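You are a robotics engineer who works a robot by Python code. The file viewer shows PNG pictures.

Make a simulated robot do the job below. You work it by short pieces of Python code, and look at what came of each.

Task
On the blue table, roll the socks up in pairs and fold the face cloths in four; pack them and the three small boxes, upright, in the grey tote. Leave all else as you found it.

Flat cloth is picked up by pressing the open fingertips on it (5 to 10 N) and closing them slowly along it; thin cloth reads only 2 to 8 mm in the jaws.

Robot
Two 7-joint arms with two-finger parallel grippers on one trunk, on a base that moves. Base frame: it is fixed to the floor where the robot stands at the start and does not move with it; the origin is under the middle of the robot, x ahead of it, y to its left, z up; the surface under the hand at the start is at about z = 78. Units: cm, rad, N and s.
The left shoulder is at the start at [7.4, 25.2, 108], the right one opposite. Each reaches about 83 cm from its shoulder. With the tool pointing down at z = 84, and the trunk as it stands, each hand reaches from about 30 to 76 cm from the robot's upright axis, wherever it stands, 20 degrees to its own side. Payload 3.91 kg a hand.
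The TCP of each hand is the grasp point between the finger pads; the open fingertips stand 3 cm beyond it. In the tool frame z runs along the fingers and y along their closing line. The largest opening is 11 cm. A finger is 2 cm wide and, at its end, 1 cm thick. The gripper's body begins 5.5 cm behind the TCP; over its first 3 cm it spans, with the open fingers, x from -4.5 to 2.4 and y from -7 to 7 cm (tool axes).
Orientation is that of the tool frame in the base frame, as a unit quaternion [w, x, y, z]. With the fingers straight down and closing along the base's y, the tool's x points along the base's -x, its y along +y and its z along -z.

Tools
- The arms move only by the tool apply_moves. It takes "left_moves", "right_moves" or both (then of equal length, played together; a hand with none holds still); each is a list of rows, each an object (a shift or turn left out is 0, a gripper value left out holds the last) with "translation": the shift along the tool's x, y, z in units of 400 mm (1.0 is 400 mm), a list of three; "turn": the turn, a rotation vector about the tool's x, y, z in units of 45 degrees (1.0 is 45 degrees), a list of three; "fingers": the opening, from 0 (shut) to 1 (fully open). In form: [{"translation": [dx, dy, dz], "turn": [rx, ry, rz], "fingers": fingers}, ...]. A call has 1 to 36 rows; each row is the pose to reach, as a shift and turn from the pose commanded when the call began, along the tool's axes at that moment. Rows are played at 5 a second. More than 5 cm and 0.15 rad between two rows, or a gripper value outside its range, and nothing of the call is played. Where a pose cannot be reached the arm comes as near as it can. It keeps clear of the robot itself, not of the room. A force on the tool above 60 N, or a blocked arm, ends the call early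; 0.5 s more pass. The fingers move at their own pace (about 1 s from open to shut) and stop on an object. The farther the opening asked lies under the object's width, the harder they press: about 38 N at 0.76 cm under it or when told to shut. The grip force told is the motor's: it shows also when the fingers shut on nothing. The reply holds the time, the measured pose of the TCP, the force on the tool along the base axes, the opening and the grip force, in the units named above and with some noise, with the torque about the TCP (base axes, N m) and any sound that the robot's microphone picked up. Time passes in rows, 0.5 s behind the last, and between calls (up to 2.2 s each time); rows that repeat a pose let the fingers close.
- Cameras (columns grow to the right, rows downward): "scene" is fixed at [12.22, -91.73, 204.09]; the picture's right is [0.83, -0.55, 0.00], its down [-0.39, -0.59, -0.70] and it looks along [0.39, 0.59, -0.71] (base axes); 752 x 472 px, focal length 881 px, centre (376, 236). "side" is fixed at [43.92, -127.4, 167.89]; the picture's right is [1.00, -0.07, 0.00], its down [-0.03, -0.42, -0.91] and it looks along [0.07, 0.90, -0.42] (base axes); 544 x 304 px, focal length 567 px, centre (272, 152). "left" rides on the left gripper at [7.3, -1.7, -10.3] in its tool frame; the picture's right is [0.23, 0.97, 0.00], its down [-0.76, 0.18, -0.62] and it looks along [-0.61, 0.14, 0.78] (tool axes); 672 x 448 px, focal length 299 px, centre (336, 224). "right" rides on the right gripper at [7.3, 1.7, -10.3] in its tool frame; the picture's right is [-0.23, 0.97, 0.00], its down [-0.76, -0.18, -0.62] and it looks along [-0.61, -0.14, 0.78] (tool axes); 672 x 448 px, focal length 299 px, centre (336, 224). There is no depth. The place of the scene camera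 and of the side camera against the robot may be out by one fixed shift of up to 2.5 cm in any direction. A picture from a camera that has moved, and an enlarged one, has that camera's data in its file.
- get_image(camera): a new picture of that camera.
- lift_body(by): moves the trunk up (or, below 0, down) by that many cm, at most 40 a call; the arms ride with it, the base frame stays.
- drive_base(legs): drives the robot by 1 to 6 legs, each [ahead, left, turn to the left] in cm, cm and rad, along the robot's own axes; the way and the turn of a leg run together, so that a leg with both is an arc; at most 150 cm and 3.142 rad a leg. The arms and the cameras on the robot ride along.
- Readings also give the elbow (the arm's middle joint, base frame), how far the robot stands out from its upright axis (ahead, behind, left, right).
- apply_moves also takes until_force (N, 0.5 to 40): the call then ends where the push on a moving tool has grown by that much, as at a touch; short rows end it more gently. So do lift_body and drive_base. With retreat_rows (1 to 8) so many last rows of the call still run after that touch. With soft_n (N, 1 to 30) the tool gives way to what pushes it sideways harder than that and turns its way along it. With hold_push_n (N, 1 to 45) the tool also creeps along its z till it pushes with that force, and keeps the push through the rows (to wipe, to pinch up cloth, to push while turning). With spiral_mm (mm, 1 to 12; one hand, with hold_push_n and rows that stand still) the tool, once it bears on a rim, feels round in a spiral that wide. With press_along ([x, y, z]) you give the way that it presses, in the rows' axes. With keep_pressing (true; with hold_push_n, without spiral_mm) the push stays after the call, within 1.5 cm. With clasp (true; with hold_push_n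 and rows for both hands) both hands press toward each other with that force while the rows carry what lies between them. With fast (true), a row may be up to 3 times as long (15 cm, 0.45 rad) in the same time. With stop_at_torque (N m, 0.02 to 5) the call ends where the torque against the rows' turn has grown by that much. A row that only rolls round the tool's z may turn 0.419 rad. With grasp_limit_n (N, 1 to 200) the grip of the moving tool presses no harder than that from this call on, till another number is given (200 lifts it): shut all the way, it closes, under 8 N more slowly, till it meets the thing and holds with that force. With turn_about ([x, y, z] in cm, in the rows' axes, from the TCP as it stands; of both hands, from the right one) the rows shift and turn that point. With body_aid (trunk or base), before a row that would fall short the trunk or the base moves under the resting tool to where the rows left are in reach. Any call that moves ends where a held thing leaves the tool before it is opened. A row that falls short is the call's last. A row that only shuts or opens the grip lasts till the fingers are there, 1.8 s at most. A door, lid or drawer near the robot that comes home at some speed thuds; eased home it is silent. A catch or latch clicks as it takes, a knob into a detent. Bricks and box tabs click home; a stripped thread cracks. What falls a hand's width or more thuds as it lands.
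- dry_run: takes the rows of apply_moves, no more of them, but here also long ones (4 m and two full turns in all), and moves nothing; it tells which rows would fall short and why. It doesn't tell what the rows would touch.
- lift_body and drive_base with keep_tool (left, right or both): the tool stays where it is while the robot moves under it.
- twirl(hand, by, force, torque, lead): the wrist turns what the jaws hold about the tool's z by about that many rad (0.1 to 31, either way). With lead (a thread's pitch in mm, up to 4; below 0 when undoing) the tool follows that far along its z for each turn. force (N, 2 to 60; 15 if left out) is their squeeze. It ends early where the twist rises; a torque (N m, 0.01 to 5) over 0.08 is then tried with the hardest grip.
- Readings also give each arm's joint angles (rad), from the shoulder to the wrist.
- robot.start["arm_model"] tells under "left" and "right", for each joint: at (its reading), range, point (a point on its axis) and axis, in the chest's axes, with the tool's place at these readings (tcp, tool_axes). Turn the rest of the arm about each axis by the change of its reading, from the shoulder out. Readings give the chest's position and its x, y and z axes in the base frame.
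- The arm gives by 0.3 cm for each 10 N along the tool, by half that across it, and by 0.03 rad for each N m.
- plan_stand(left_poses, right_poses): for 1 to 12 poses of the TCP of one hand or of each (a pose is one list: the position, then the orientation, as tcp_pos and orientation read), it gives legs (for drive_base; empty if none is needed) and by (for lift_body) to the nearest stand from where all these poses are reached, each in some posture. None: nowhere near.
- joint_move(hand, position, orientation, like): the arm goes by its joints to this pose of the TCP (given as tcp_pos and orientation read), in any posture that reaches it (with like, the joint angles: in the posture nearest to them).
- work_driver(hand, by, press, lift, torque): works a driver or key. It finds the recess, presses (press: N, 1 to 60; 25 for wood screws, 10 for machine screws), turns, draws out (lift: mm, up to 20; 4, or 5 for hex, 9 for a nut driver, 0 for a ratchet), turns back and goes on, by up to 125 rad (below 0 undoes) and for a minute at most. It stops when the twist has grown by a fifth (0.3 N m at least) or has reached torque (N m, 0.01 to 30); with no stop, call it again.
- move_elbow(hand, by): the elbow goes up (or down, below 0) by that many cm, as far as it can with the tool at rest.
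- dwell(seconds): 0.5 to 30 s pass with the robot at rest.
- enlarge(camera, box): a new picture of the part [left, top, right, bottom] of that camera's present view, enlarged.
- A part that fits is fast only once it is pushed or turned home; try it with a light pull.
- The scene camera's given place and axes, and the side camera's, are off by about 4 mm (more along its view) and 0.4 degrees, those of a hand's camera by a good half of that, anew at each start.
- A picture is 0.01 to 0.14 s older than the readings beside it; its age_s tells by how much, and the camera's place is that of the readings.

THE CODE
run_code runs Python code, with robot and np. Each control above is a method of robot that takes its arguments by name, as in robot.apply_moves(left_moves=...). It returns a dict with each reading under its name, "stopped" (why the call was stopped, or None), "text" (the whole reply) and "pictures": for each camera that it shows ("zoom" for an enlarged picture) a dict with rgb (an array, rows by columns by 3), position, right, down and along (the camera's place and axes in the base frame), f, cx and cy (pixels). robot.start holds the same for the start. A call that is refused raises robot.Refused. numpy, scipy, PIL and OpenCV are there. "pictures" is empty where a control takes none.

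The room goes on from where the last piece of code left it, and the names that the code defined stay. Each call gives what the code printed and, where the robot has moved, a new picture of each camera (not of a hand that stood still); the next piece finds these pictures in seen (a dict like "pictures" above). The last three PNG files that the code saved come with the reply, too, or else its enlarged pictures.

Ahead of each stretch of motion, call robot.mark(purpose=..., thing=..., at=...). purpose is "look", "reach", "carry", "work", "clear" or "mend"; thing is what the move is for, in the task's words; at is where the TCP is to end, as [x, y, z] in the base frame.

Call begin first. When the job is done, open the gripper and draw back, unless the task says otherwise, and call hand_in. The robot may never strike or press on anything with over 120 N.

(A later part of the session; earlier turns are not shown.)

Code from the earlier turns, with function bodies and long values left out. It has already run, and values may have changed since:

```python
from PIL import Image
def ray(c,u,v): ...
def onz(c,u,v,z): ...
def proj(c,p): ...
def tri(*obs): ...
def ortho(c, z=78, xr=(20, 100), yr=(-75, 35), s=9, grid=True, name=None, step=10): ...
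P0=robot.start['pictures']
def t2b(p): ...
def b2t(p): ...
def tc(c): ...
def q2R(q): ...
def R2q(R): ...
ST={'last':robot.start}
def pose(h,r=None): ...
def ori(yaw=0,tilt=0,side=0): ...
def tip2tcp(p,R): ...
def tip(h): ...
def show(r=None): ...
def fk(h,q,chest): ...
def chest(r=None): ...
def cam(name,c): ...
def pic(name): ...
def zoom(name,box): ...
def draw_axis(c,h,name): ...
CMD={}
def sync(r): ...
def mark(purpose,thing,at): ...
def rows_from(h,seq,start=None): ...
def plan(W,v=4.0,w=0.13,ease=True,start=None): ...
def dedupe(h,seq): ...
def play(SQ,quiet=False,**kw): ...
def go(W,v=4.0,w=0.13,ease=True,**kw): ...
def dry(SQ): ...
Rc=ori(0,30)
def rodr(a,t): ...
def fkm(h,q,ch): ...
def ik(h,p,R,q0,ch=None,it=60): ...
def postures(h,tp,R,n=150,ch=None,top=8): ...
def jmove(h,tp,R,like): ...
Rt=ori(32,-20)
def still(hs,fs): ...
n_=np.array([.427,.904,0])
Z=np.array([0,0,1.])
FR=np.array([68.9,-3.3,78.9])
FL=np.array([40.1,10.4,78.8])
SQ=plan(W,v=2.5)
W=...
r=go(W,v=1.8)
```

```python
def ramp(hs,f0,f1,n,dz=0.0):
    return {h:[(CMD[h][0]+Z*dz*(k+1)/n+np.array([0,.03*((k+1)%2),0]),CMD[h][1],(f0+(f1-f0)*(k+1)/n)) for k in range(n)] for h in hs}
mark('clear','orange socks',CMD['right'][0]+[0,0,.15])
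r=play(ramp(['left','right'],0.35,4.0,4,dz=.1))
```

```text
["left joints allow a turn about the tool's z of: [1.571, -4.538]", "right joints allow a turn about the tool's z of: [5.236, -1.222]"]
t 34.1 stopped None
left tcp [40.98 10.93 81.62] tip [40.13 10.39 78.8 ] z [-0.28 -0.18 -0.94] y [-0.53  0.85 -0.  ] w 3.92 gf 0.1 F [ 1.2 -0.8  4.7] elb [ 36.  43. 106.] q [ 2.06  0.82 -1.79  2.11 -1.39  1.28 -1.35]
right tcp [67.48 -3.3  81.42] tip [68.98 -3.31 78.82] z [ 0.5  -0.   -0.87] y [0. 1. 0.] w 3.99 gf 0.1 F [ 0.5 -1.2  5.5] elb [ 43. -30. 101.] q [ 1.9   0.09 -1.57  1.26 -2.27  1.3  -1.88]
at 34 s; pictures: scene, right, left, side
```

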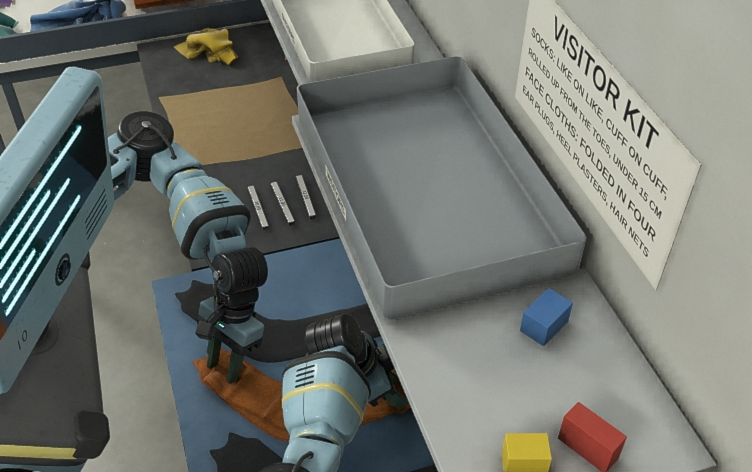

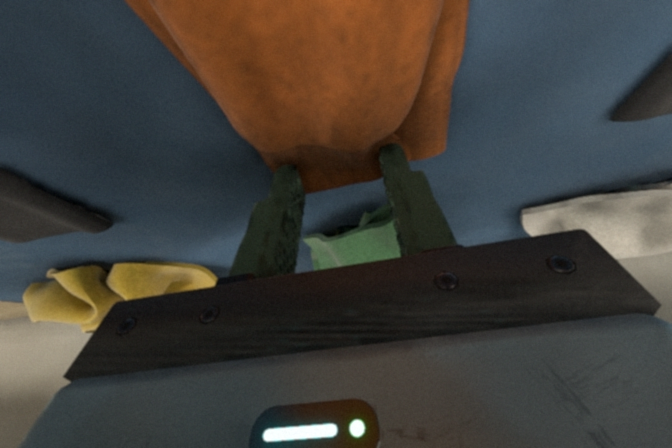

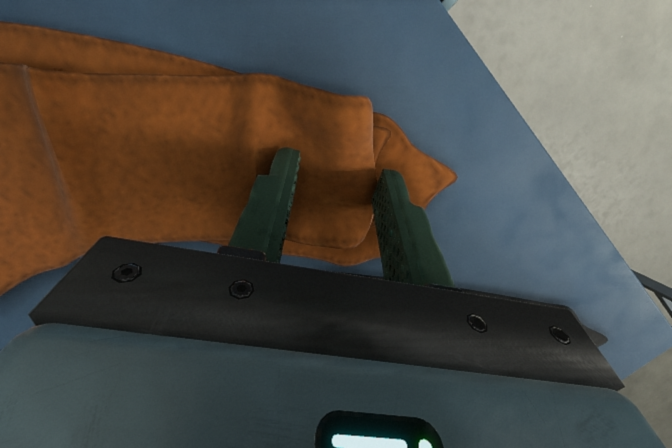

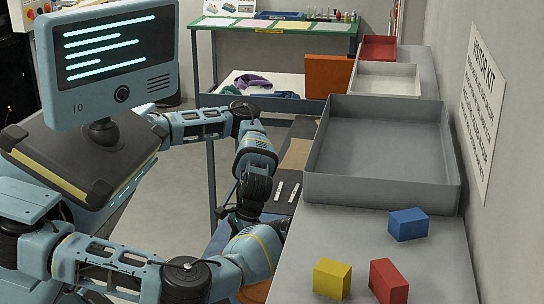

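```python
a=zoom('left',[250,60,490,280]);b=zoom('right',[180,40,500,220]);c=zoom('scene',[170,320,420,472])
```

```text
at 34 s; pictures: 045_zoom.png, 046_zoom.png, 047_zoom.png
```

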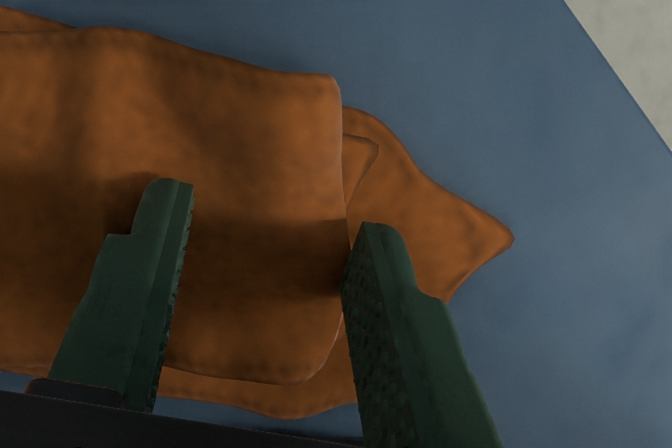

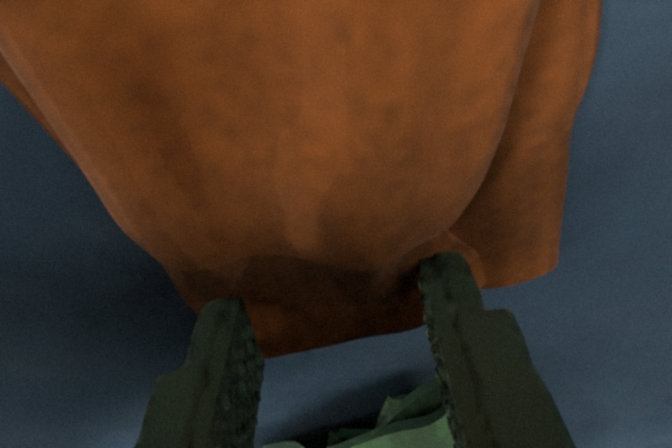

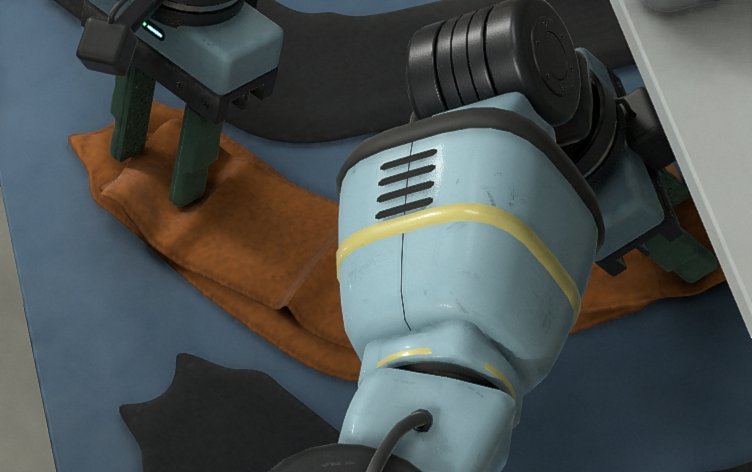

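```python
mark('clear','orange socks',tip2tcp([54,-30,92],ori(45,15)))
r=go({'right':[([67,-3.5,82.5],Rc,4.0),([60,-14,88],ori(15,25),4),([54,-30,92],ori(45,15),4)]},quiet=True)
cr=pic('right');sc=zoom('scene',[150,260,450,472])
ortho(sc,z=78.5,xr=(28,75),yr=(-25,25),s=14,step=5,name='a.png')
def closerows(hs,f0,n=5,last=0.0):
    fs=list(np.linspace(f0,0.8,n+1)[1:])+[last,last]
    return {h:[(CMD[h][0]+CMD[h][1].apply([.03*((k+1)%2),0,0]),CMD[h][1],f) for k,f in enumerate(fs)] for h in hs}
mark('work','orange socks',CMD['left'][0])
SQ=closerows(['left'],4.0,6);SQ['left']=[(CMD['left'][0],CMD['left'][1],None)]*2+SQ['left']
r=play(SQ,hold_push_n=8)
```

```text
["right joints allow a turn about the tool's z of: [5.934, 0.0]"]
["left joints allow a turn about the tool's z of: [1.571, -4.538]"]
t 39.4 stopped None
left tcp [40.93 10.89 81.62] tip [40.07 10.34 78.8 ] z [-0.29 -0.18 -0.94] y [-0.53  0.85 -0.  ] w 0.45 gf 26.0 F [ 1.3 -0.3  8.6] elb [ 36.  43. 106.] q [ 2.06  0.82 -1.78  2.11 -1.39  1.28 -1.35]
right tcp [ 53.44 -30.52  94.45] tip [ 53.99 -29.98  91.55] z [ 0.18  0.18 -0.97] y [-0.71  0.71 -0.  ] w 3.99 gf 0.1 F [ 0.1  0.1 -0.1] elb [ 30. -57. 107.] q [ 2.06  1.03 -1.35  1.99 -1.57  1.48 -2.97]
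at 40 s; pictures: scene, right, left, side, a.png
```

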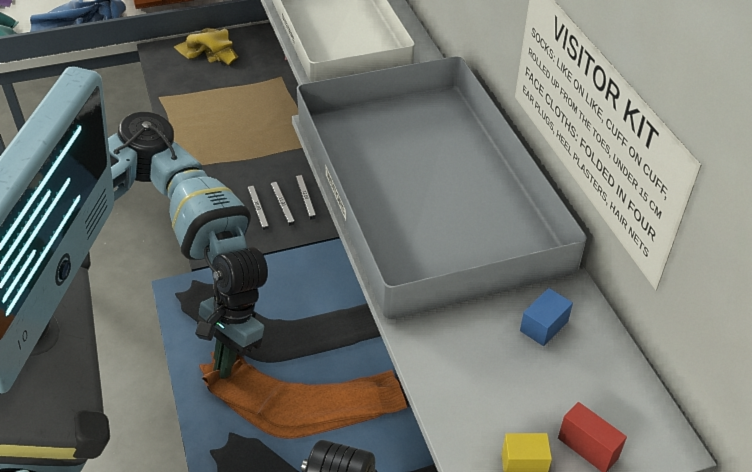

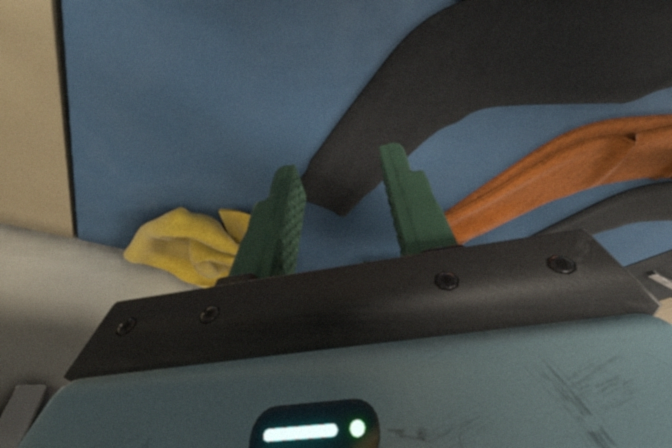

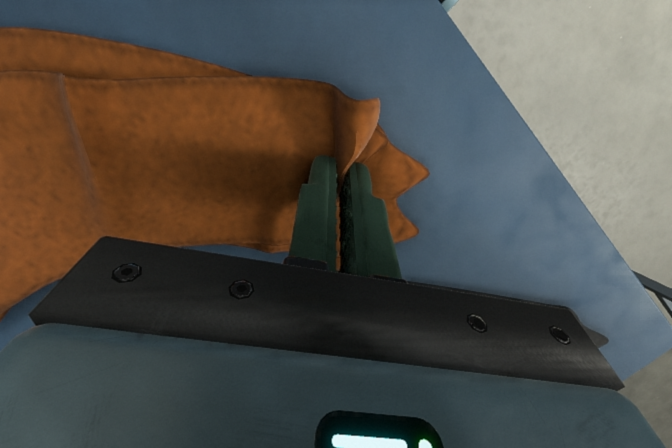

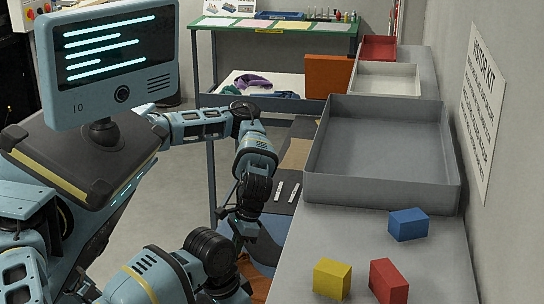

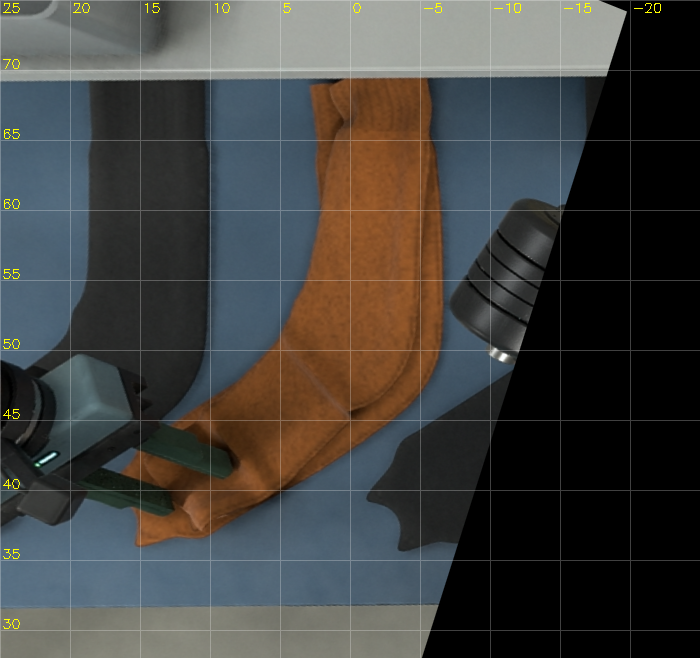

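```python
d_=np.array([.53,-.848,0]);p0=np.array([40.07,10.34,78.8])
mark('work','orange socks',p0+8.7*d_+[0,0,4])
r=go({'left':[(p0+.8*d_+2*Z,ori(32,-19,4),0),(p0+4*d_+4.6*Z,ori(32,-16,12),0)]},v=1.8)
a=zoom('scene',[170,320,420,472])
```

```text
["left joints allow a turn about the tool's z of: [1.745, -4.712]"]
t 41.4 stopped None
left tcp [43.26  6.87 85.91] tip [42.24  6.94 83.09] z [-0.34  0.02 -0.94] y [-0.52  0.83  0.21] w 0.45 gf 25.6 F [ 0.7 -0.2 -0.1] elb [ 41.  36. 109.] q [ 2.16  0.56 -1.75  1.93 -1.25  1.51 -1.22]
right tcp [ 53.46 -30.48  94.46] tip [ 54.01 -29.94  91.56] z [ 0.18  0.18 -0.97] y [-0.71  0.71 -0.  ] w 3.99 gf 0.1 F [0.2 0.1 0.2] elb [ 30. -57. 107.] q [ 2.06  1.03 -1.35  1.99 -1.57  1.48 -2.97]
at 41 s; pictures: scene, left, side, 054_zoom.png
```

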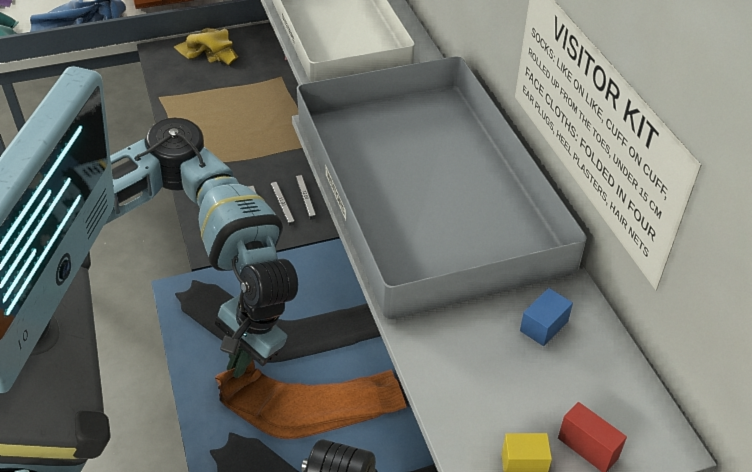

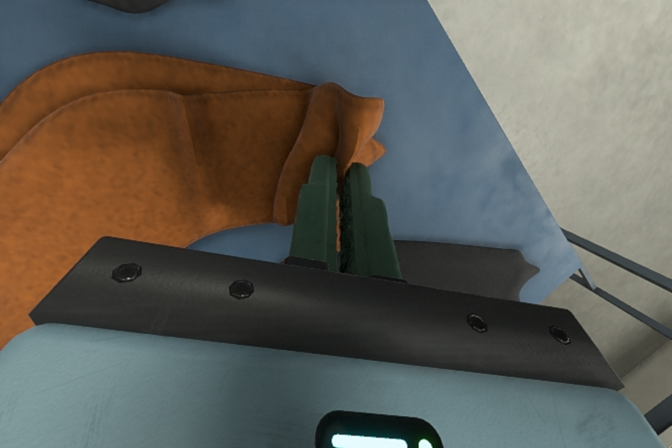

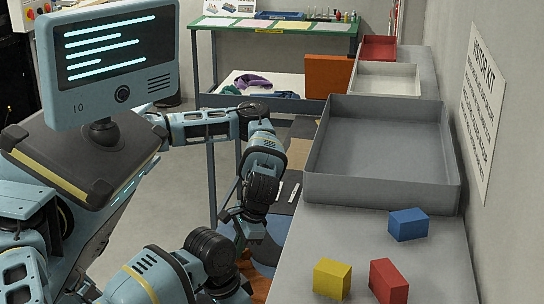

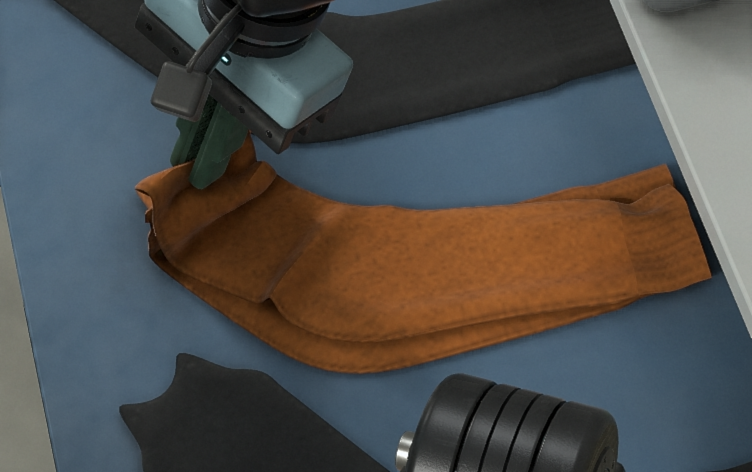

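```python
r=go({'left':[(p0+7*d_+3.6*Z,ori(32,-14,20),0),(p0+9*d_+1.3*Z,ori(32,-12,26),0)]},v=1.8,quiet=True)
a=zoom('scene',[170,320,420,472])
mark('clear','orange socks',p0+6*d_+[0,0,8])
r=go({'left':[(p0+9.1*d_+1.4*Z,ori(32,-12,26),2.2),(p0+10*d_+4*Z,ori(32,-12,20),3.2),(p0+7*d_+6*Z,ori(32,-12,5),3.5)]},v=2.5)
a=zoom('scene',[170,320,420,472])
```

```text
["left joints allow a turn about the tool's z of: [1.745, -4.538]"]
["left joints allow a turn about the tool's z of: [1.745, -4.712]"]
t 45.5 stopped None
left tcp [44.42  4.57 87.43] tip [43.76  4.45 84.51] z [-0.22 -0.04 -0.97] y [-0.53  0.84  0.09] w 3.5 gf 0.2 F [ 0.4  0.  -0.1] elb [ 41.  35. 110.] q [ 2.2   0.54 -1.73  1.96 -1.32  1.43 -1.18]
right tcp [ 53.45 -30.51  94.44] tip [ 54.   -29.97  91.54] z [ 0.18  0.18 -0.97] y [-0.71  0.71 -0.  ] w 3.99 gf 0.1 F [ 0.2 -0.4  0.2] elb [ 30. -57. 107.] q [ 2.06  1.03 -1.35  1.99 -1.57  1.48 -2.97]
at 46 s; pictures: scene, left, side, 057_zoom.png, 059_zoom.png
```

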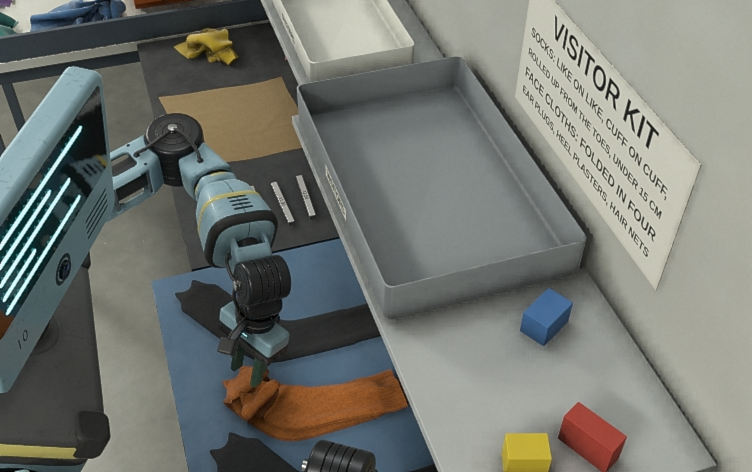

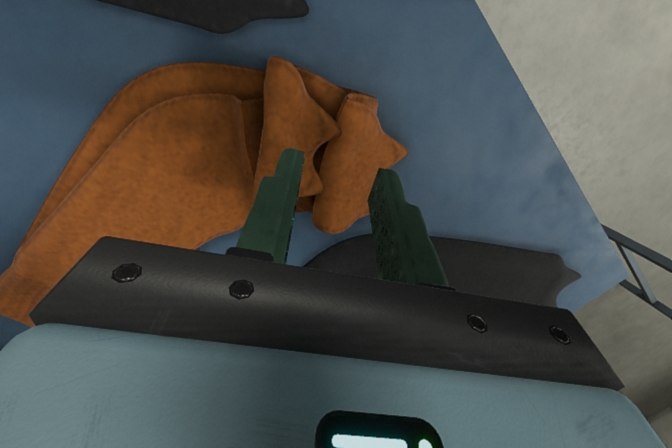

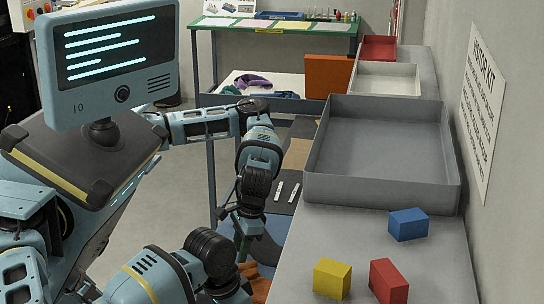

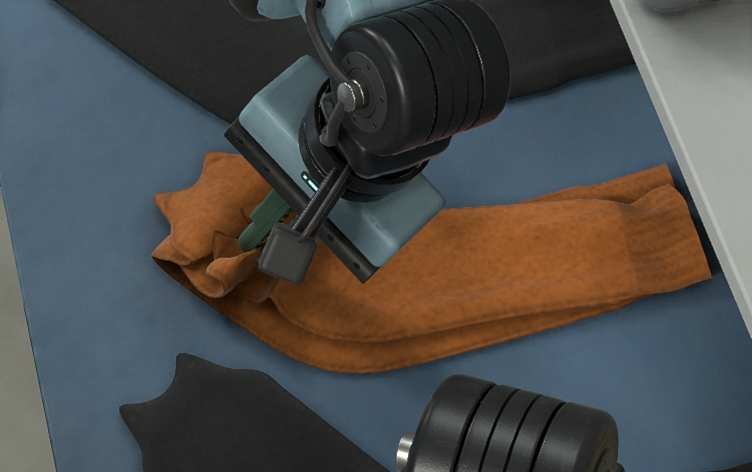

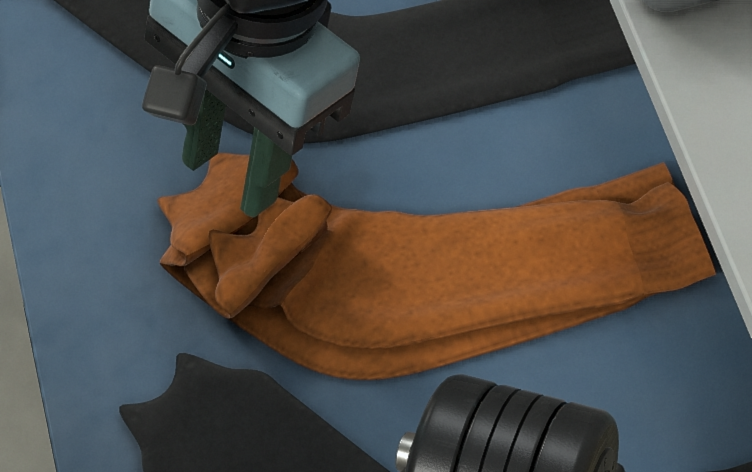

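```python
def views(z=79,xr=(30,75),yr=(-20,25),s=16,hands=('left',),scene=True):
    ims=[]
    for h in hands: ims.append(ortho(pic(h),z=z,xr=xr,yr=yr,s=s,step=5))
    if scene:
        S=cam('scene',P0['scene']);uv=proj(S,np.array([[x,y,z] for x in xr for y in yr]))
        l,t=np.maximum(uv.min(0),0);r_,b=np.minimum(uv.max(0),[752,472])
        ims.append(ortho(zoom('scene',[int(l),int(t),int(r_),int(b)]),z=z,xr=xr,yr=yr,s=s,step=5))
    Image.fromarray(np.hstack(ims)).save('v.png')
views(z=79,xr=(32,62),yr=(-12,18),s=24)
```

```text
at 46 s; pictures: v.png
```

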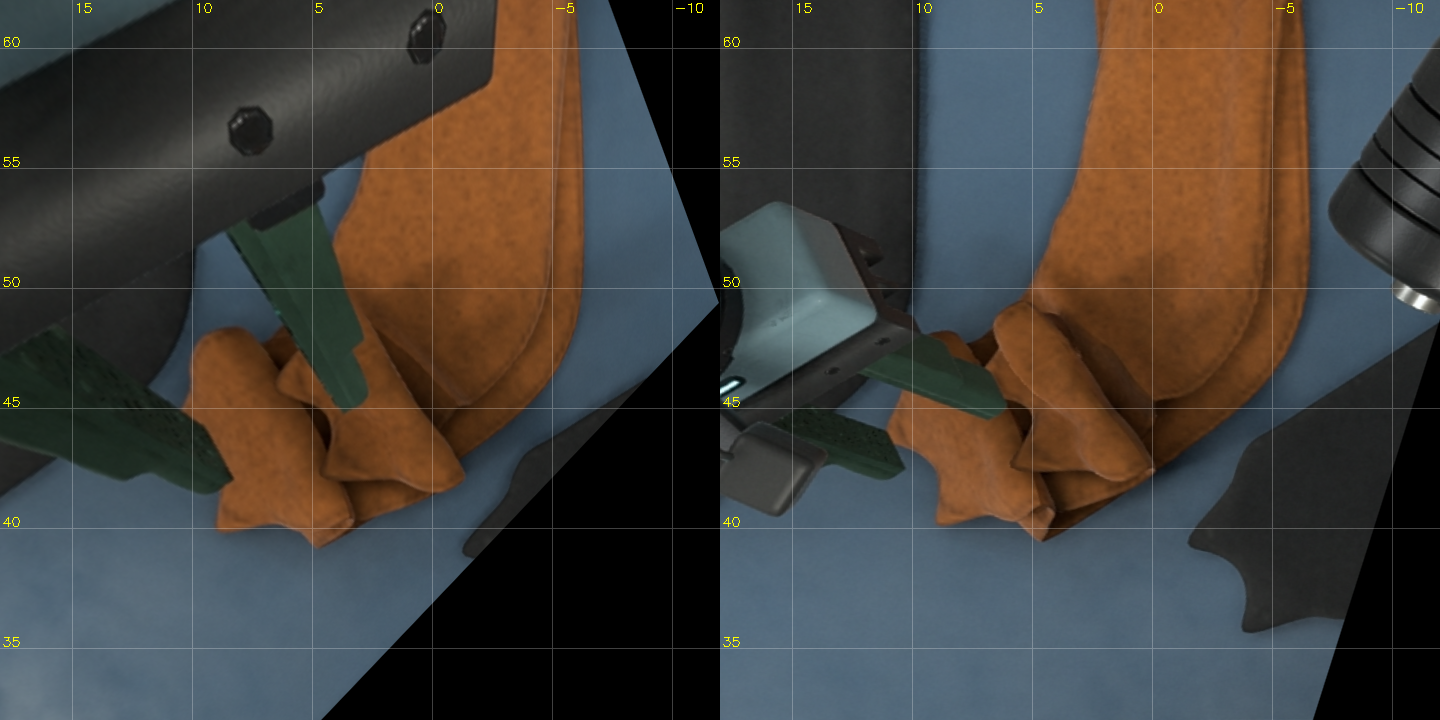

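```python
ZT=78.05
def resync():
    for h in('left','right'):
        r=ST['last'];pm,Rm=pose(h,r)
        if np.linalg.norm(r[h+'_wrist_force'])<2.2 and np.linalg.norm(pm-CMD[h][0])<1.0: CMD[h]=(pm,Rm)
def hd(a): return np.array([np.cos(np.radians(a)),np.sin(np.radians(a)),0])
def rollori(head,side,tilt=0,flip=False):
    # closing line along heading 'head'; side>0: fingers point backward
    return ori(head-90,tilt,-side) if flip else ori(head+90,tilt,side)
def edge_pinch(h,A,head,s_rear,s_front,s_end,side=-18,tilt=0,flip=False,zt=None,n=7,press=.12,wend=.9):
    zt=ZT if zt is None else zt
    d=hd(head);R=rollori(head,side,tilt,flip);sn=abs(np.sin(np.radians(side)));w0=(s_front-s_rear)/np.cos(np.radians(side))
    def c(w,s): return np.array([A[0],A[1],0])+d*s+Z*(zt+(w/2+1)*sn+abs(np.sin(np.radians(tilt)))-press)
    c0=c(w0,(s_front+s_rear)/2);seq=[]
    for k in range(1,n+1):
        a=k/n;w=w0+(wend-w0)*a;seq.append((tip2tcp(c(w,(s_front+s_rear)/2*(1-a)+s_end*a),R),R,w))
    pe=seq[-1][0];seq+=[(pe+d*.03,R,0),(pe,R,0),(pe+d*.03,R,0)]
    return c0,R,w0,seq
resync()
A=[43.4,7.0];c0,Rr,w0,seq=edge_pinch('left',A,-58,-2.8,2.6,1.0,tilt=-5)
print(c0,w0)
mark('reach','orange socks',tip2tcp(c0,Rr))
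r=go({'left':[(c0+3*Z-.3*d_,Rr,w0),(c0,Rr,w0)]},v=2.5)
```

```text
[43.34700807  7.08480481 79.20345592] 5.677896010886643
["left joints allow a turn about the tool's z of: [1.92, -4.189]"]
t 47.1 stopped None
left tcp [43.13  8.02 82.15] tip [43.38  7.1  79.3 ] z [ 0.08 -0.3  -0.95] y [-0.5   0.81 -0.3 ] w 5.71 gf 0.2 F [-0.  -0.2  3. ] elb [ 35.  43. 106.] q [ 2.08  0.85 -1.8   2.28 -1.82  1.08 -1.12]
right tcp [ 53.41 -30.52  94.41] tip [ 53.96 -29.98  91.51] z [ 0.18  0.18 -0.97] y [-0.71  0.71 -0.  ] w 3.99 gf 0.1 F [ 0.1 -0.2  0.4] elb [ 30. -57. 107.] q [ 2.06  1.03 -1.35  1.99 -1.57  1.48 -2.97]
at 47 s; pictures: scene, left, side
```

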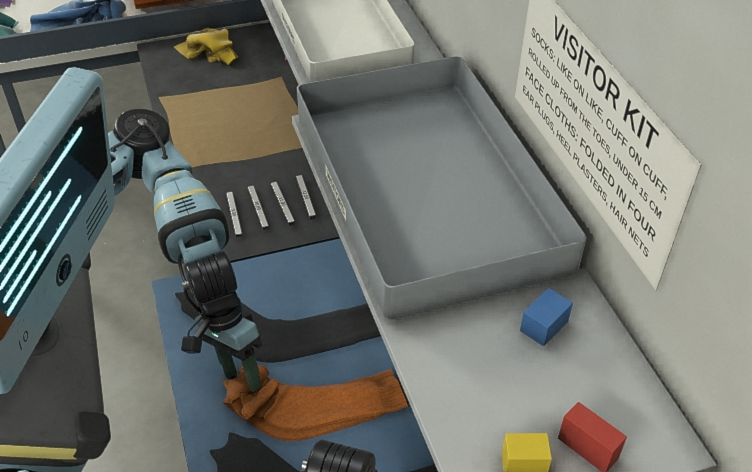

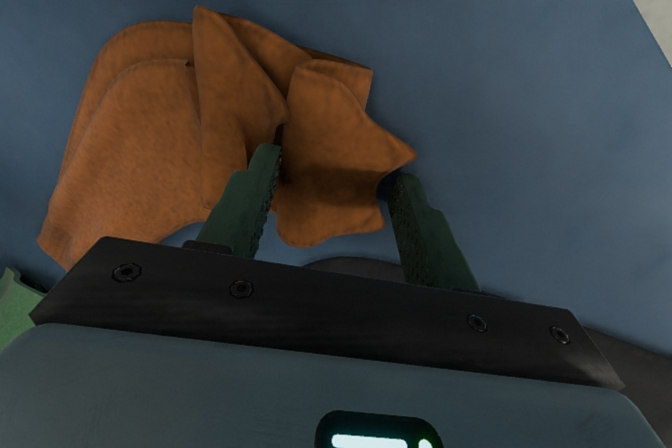

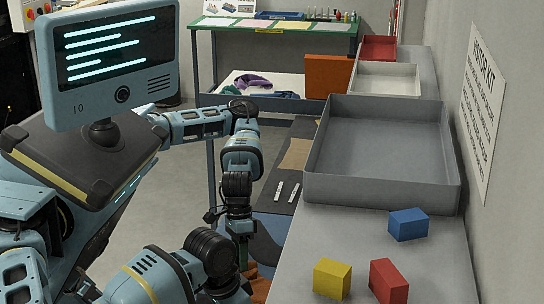

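```python
mark('work','orange socks',seq[-1][0])
r=play({'left':seq})
a=zoom('scene',[170,320,420,472])
```

```text
["left joints allow a turn about the tool's z of: [1.92, -4.189]"]
t 49.9 stopped None
left tcp [43.75  6.95 81.44] tip [44.03  6.04 78.6 ] z [ 0.09 -0.3  -0.95] y [-0.5   0.81 -0.31] w 0.56 gf 28.2 F [-0.3  0.6  3.4] elb [ 36.  42. 106.] q [ 2.06  0.81 -1.8   2.25 -1.84  1.07 -1.1 ]
right tcp [ 53.44 -30.5   94.45] tip [ 54.   -29.96  91.55] z [ 0.18  0.18 -0.97] y [-0.71  0.71 -0.  ] w 3.99 gf 0.0 F [-0.  -0.3  0. ] elb [ 30. -57. 107.] q [ 2.06  1.03 -1.35  1.99 -1.57  1.48 -2.97]
at 50 s; pictures: scene, left, side, 066_zoom.png
```

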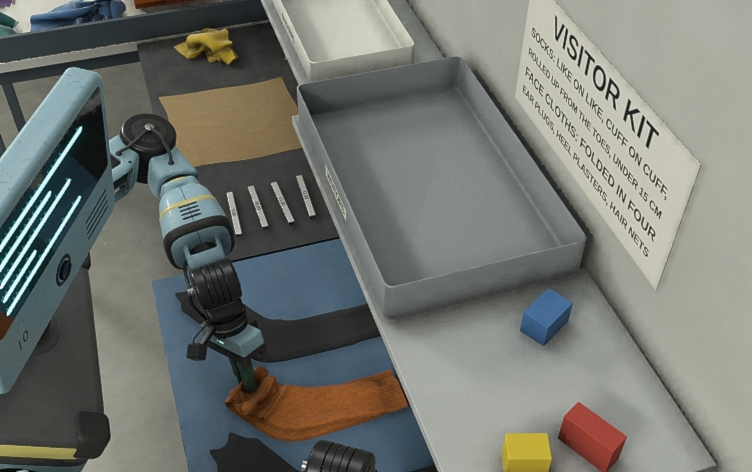

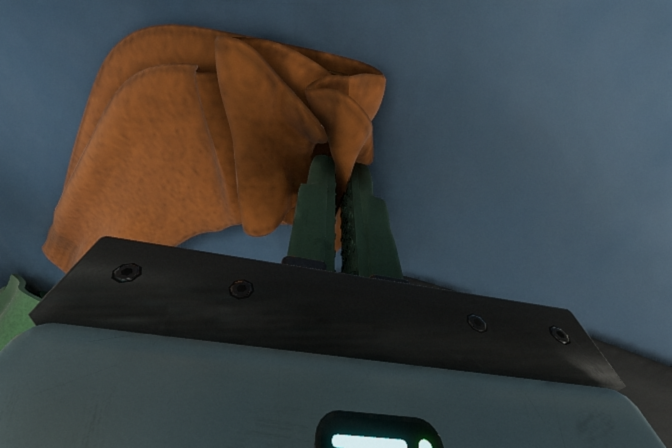

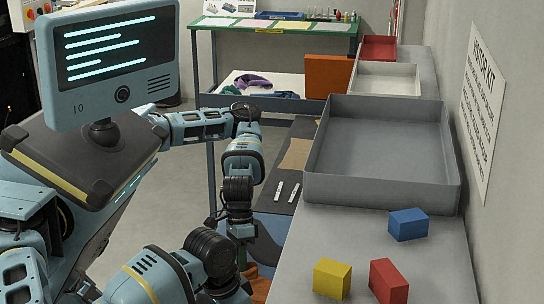

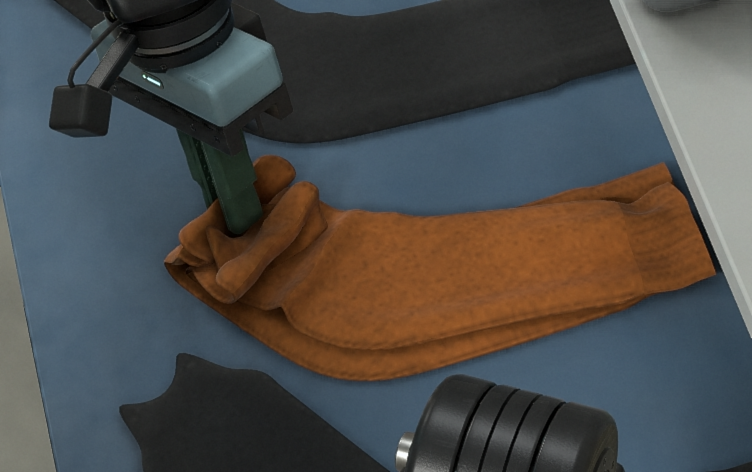

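```python
def flip_path(P,F,E,h0,h1,side0=-18,side1=28,tilt=0,flip=False,H=None,zend=1.6):
    P=np.array([P[0],P[1],0.]);F=np.array([F[0],F[1],0.]);E=np.array([E[0],E[1],0.])
    H=H or np.linalg.norm(F-P)+.6
    o=lambda a:rollori(h0+(h1-h0)*a,side0+(side1-side0)*a,tilt,flip)
    return [(P+(F-P)*.25+Z*(ZT+.6+H*.55),o(.2),0),(F+Z*(ZT+.4+H),o(.5),0),(F+(E-F)*.7+Z*(ZT+zend+H*.5),o(.8),0),(E+Z*(ZT+zend),o(1),0)]
Wf=flip_path(tip('left'),[46.5,2.1],[50.5,-.2],-58,-30,tilt=-5)
mark('work','orange socks',Wf[-1][0]+[0,0,3])
r=go({'left':Wf[:2]},v=2,quiet=True);a=zoom('scene',[170,320,420,472]);b=pic('left');Image.fromarray(b['rgb']).save('b.png');Image.fromarray(a['rgb']).save('a.png');show()
```

```text
["left joints allow a turn about the tool's z of: [2.094, -4.363]"]
t 51.4 stopped None
left tcp [46.87  2.03 86.71] tip [46.51  2.04 83.73] z [-0.12  0.   -0.99] y [-0.71  0.69  0.09] w 0.53 gf 27.3 F [ 0.1 -0.2  0.1] elb [ 42.  32. 110.] q [ 2.2   0.44 -1.74  1.88 -1.42  1.44 -0.91]
right tcp [ 53.46 -30.51  94.43] tip [ 54.01 -29.97  91.53] z [ 0.18  0.18 -0.97] y [-0.71  0.71 -0.  ] w 3.99 gf 0.0 F [-0.  -0.2  0.1] elb [ 30. -57. 107.] q [ 2.06  1.03 -1.35  1.99 -1.57  1.48 -2.97]
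at 52 s; pictures: scene, left, side, b.png, a.png
```

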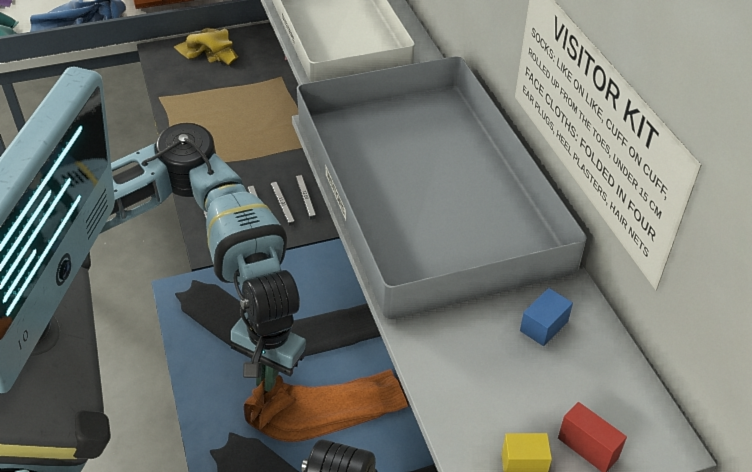

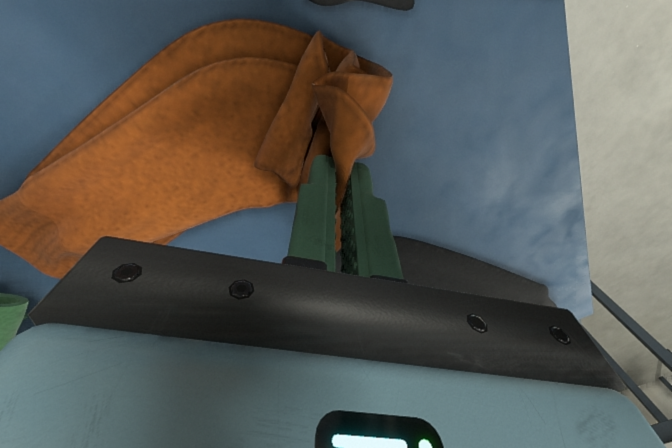

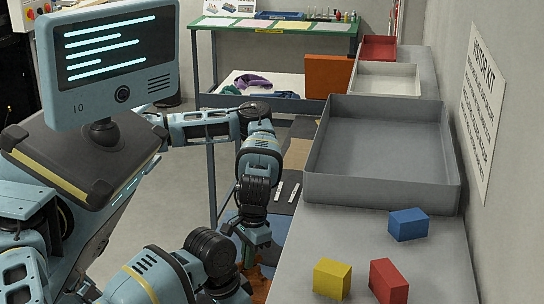

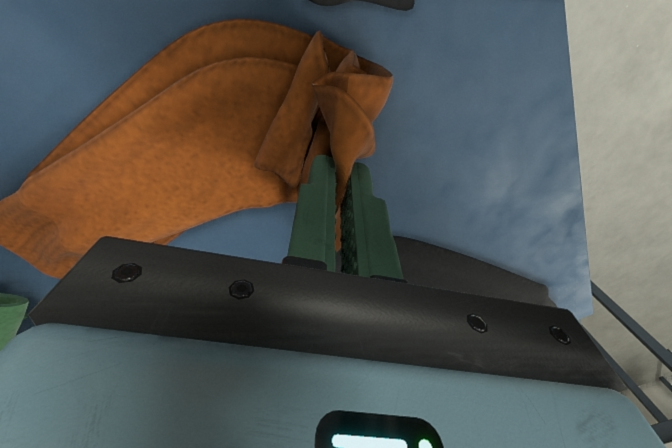

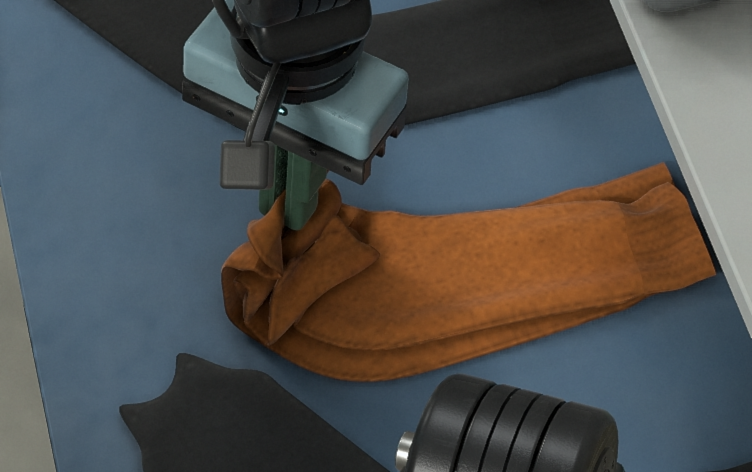

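```python
r=go({'left':Wf[2:]},v=2,quiet=True);a=zoom('scene',[170,320,420,472]);show()
E=Wf[-1][0];e=hd(-30)
mark('clear','orange socks',E-2*e+[0,0,8])
r=go({'left':[(E+.1*e+.2*Z,rollori(-30,28,-5),2.0),(E+1.5*e+2.2*Z,rollori(-30,22,-5),2.4),(E-1.5*e+5.5*Z,rollori(-28,3,-5),4.5)]},v=2.5)
views(z=79.3,xr=(38,72),yr=(-16,14),s=22)
```

```text
["left joints allow a turn about the tool's z of: [1.92, -4.363]"]
t 53.3 stopped None
left tcp [51.83 -0.73 82.31] tip [50.48 -0.24 79.67] z [-0.45  0.16 -0.88] y [-0.76  0.44  0.47] w 0.53 gf 26.2 F [ 0.8 -0.4  1.3] elb [ 44.  22. 106.] q [ 2.08  0.13 -1.79  1.23 -1.19  1.7  -0.98]
right tcp [ 53.44 -30.5   94.45] tip [ 54.   -29.96  91.55] z [ 0.18  0.18 -0.97] y [-0.71  0.71 -0.  ] w 3.99 gf 0.1 F [-0.1 -0.2  0.5] elb [ 30. -57. 107.] q [ 2.06  1.03 -1.35  1.99 -1.57  1.48 -2.97]
["left joints allow a turn about the tool's z of: [2.269, -4.189]"]
t 54.9 stopped None
left tcp [49.44  0.69 88.14] tip [49.18  0.53 85.16] z [-0.09 -0.05 -0.99] y [-0.88  0.48  0.05] w 4.34 gf 0.0 F [ 0.  -0.1 -0.2] elb [ 43.  31. 111.] q [ 2.25  0.41 -1.75  1.81 -1.39  1.39 -0.69]
right tcp [ 53.44 -30.52  94.49] tip [ 54.   -29.98  91.59] z [ 0.19  0.18 -0.97] y [-0.71  0.71 -0.  ] w 3.99 gf 0.0 F [-0.1 -0.2  0.1] elb [ 30. -57. 107.] q [ 2.07  1.03 -1.35  1.99 -1.57  1.49 -2.97]
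at 55 s; pictures: scene, left, side, v.png
```

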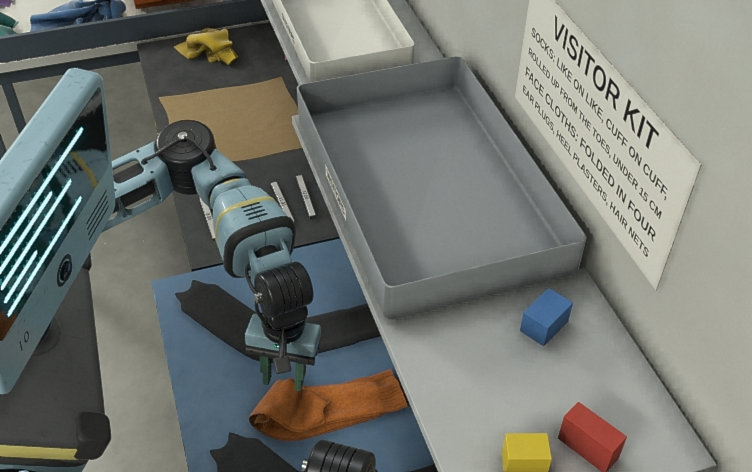

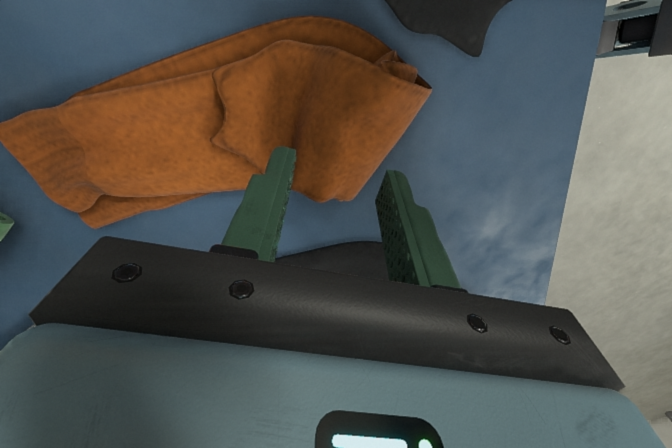

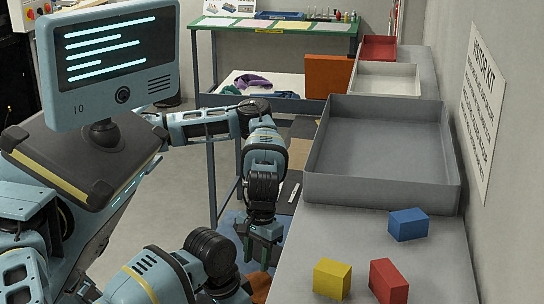

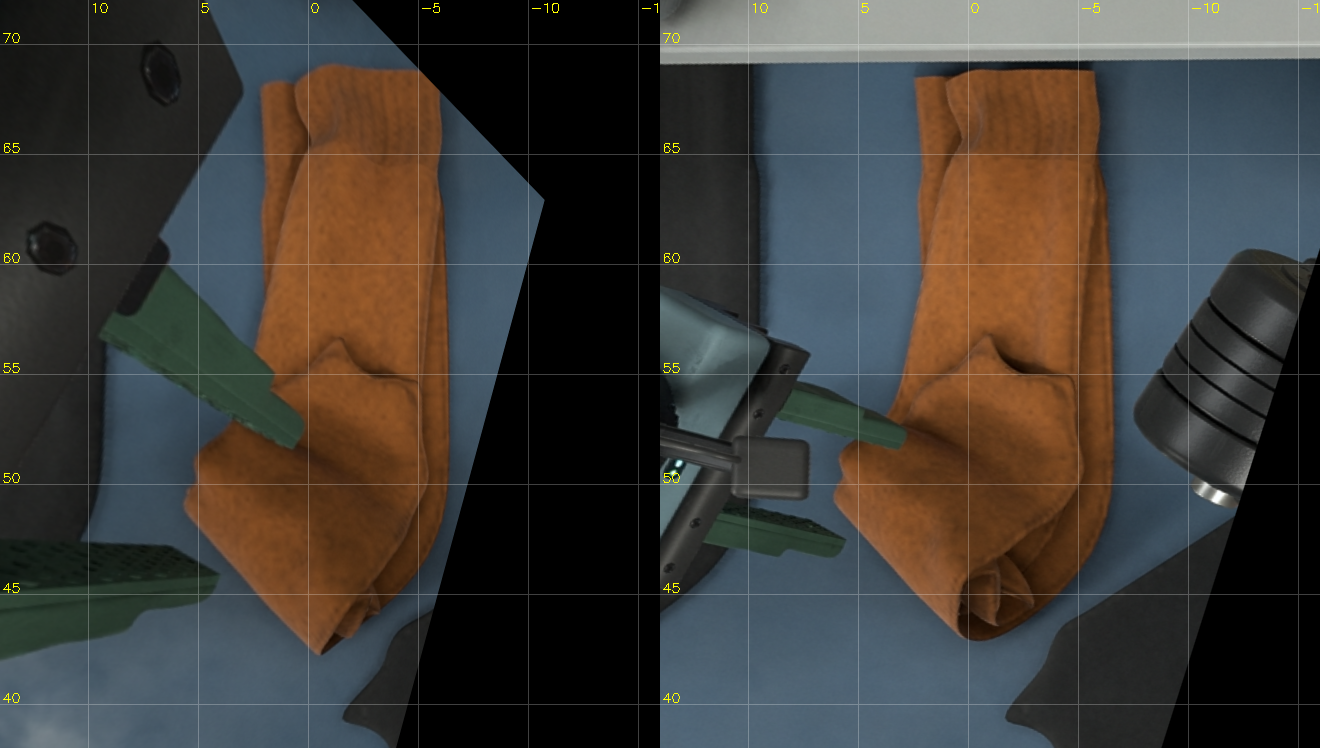

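```python
resync()
A=np.array([45.6,2.7,0]);h_=-33;e=hd(h_);Rr=rollori(h_,0,0)
c=lambda s0,s1,z:A+e*(s0+s1)/2+Z*(ZT+z)
mark('mend','orange socks',c(-.3,5.2,3.6))
r=go({'left':[(c(-.3,10.7,3.5),Rr,11),(c(-.3,10.7,3.4),Rr,11),(c(-.3,10.7,.5),Rr,11)]},v=2.5,quiet=True);show()
Image.fromarray(pic('left')['rgb']).save('a.png')
seq=[(tip2tcp(c(-.3,s1,z),Rr),Rr,s1+.3) for s1,z in zip(np.linspace(10,4.7,7),[.45,.45,.45,.45,.5,.55,.6])]
r=play({'left':seq})
a=zoom('scene',[200,320,450,472]);Image.fromarray(a['rgb']).save('b.png')
```

```text
["left joints allow a turn about the tool's z of: [2.269, -3.665]"]
t 56.5 stopped None
left tcp [50.   -0.11 81.59] tip [49.99 -0.11 78.59] z [-0.  0. -1.] y [-0.84  0.54  0.  ] w 10.74 gf 0.0 F [0.1 0.  1.9] elb [ 43.  29. 108.] q [ 2.16  0.35 -1.84  1.79 -1.58  1.32 -0.7 ]
right tcp [ 53.44 -30.52  94.48] tip [ 53.99 -29.98  91.58] z [ 0.18  0.18 -0.97] y [-0.71  0.71 -0.  ] w 3.99 gf 0.0 F [-0.1 -0.3  0.2] elb [ 30. -57. 107.] q [ 2.07  1.03 -1.35  1.99 -1.57  1.49 -2.97]
["left joints allow a turn about the tool's z of: [2.269, -3.665]"]
t 59.6 stopped None
left tcp [47.48  1.53 81.69] tip [47.48  1.54 78.69] z [ 0.  0. -1.] y [-0.84  0.54 -0.  ] w 5.0 gf 0.0 F [-0.   0.1  0.8] elb [ 43.  31. 109.] q [ 2.17  0.41 -1.85  1.92 -1.61  1.31 -0.63]
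right tcp [ 53.44 -30.53  94.47] tip [ 54.   -29.99  91.57] z [ 0.18  0.18 -0.97] y [-0.71  0.71 -0.  ] w 3.99 gf 0.0 F [-0.2 -0.4  0.2] elb [ 30. -57. 107.] q [ 2.07  1.03 -1.35  1.99 -1.57  1.49 -2.97]
at 60 s; pictures: scene, left, side, a.png, b.png
```

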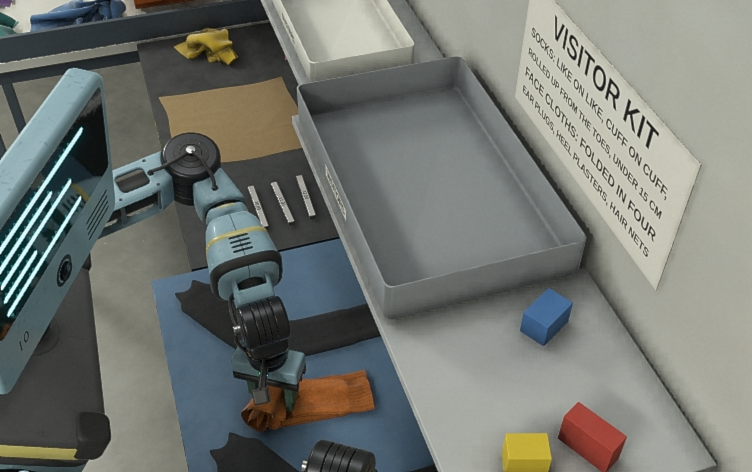

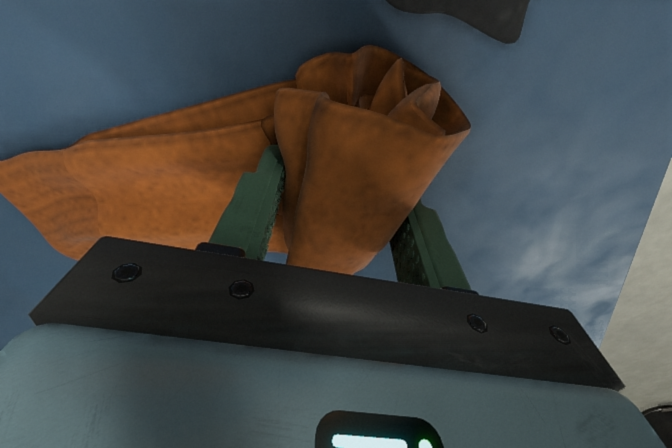

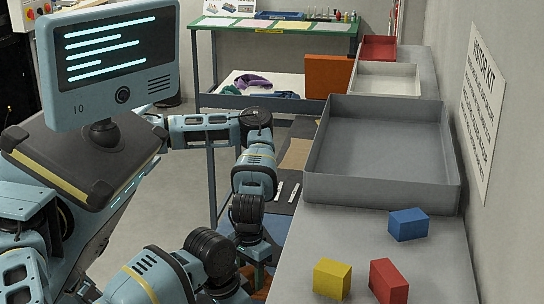

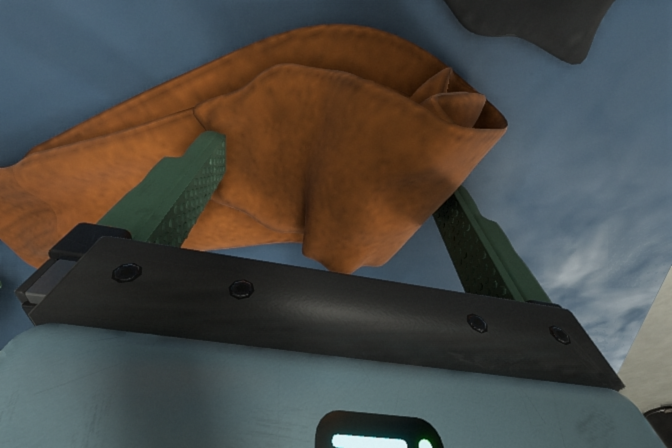

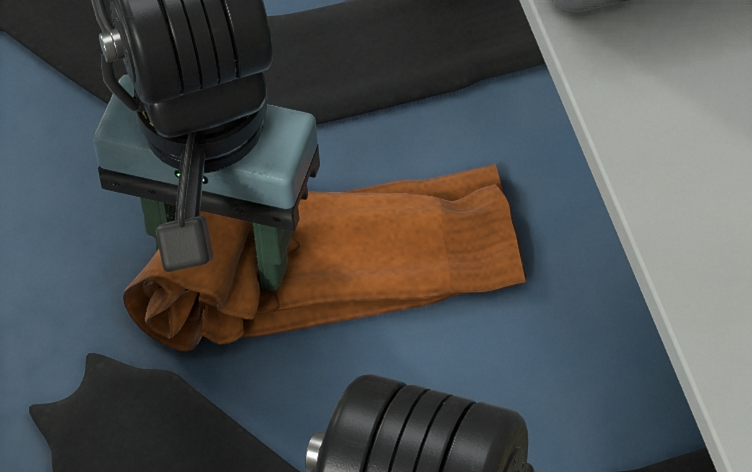

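```python
a=zoom('left',[250,25,490,185]);b=zoom('scene',[230,385,320,445]);c=zoom('right',[420,90,672,258])
```

```text
at 60 s; pictures: 083_zoom.png, 084_zoom.png, 085_zoom.png
```

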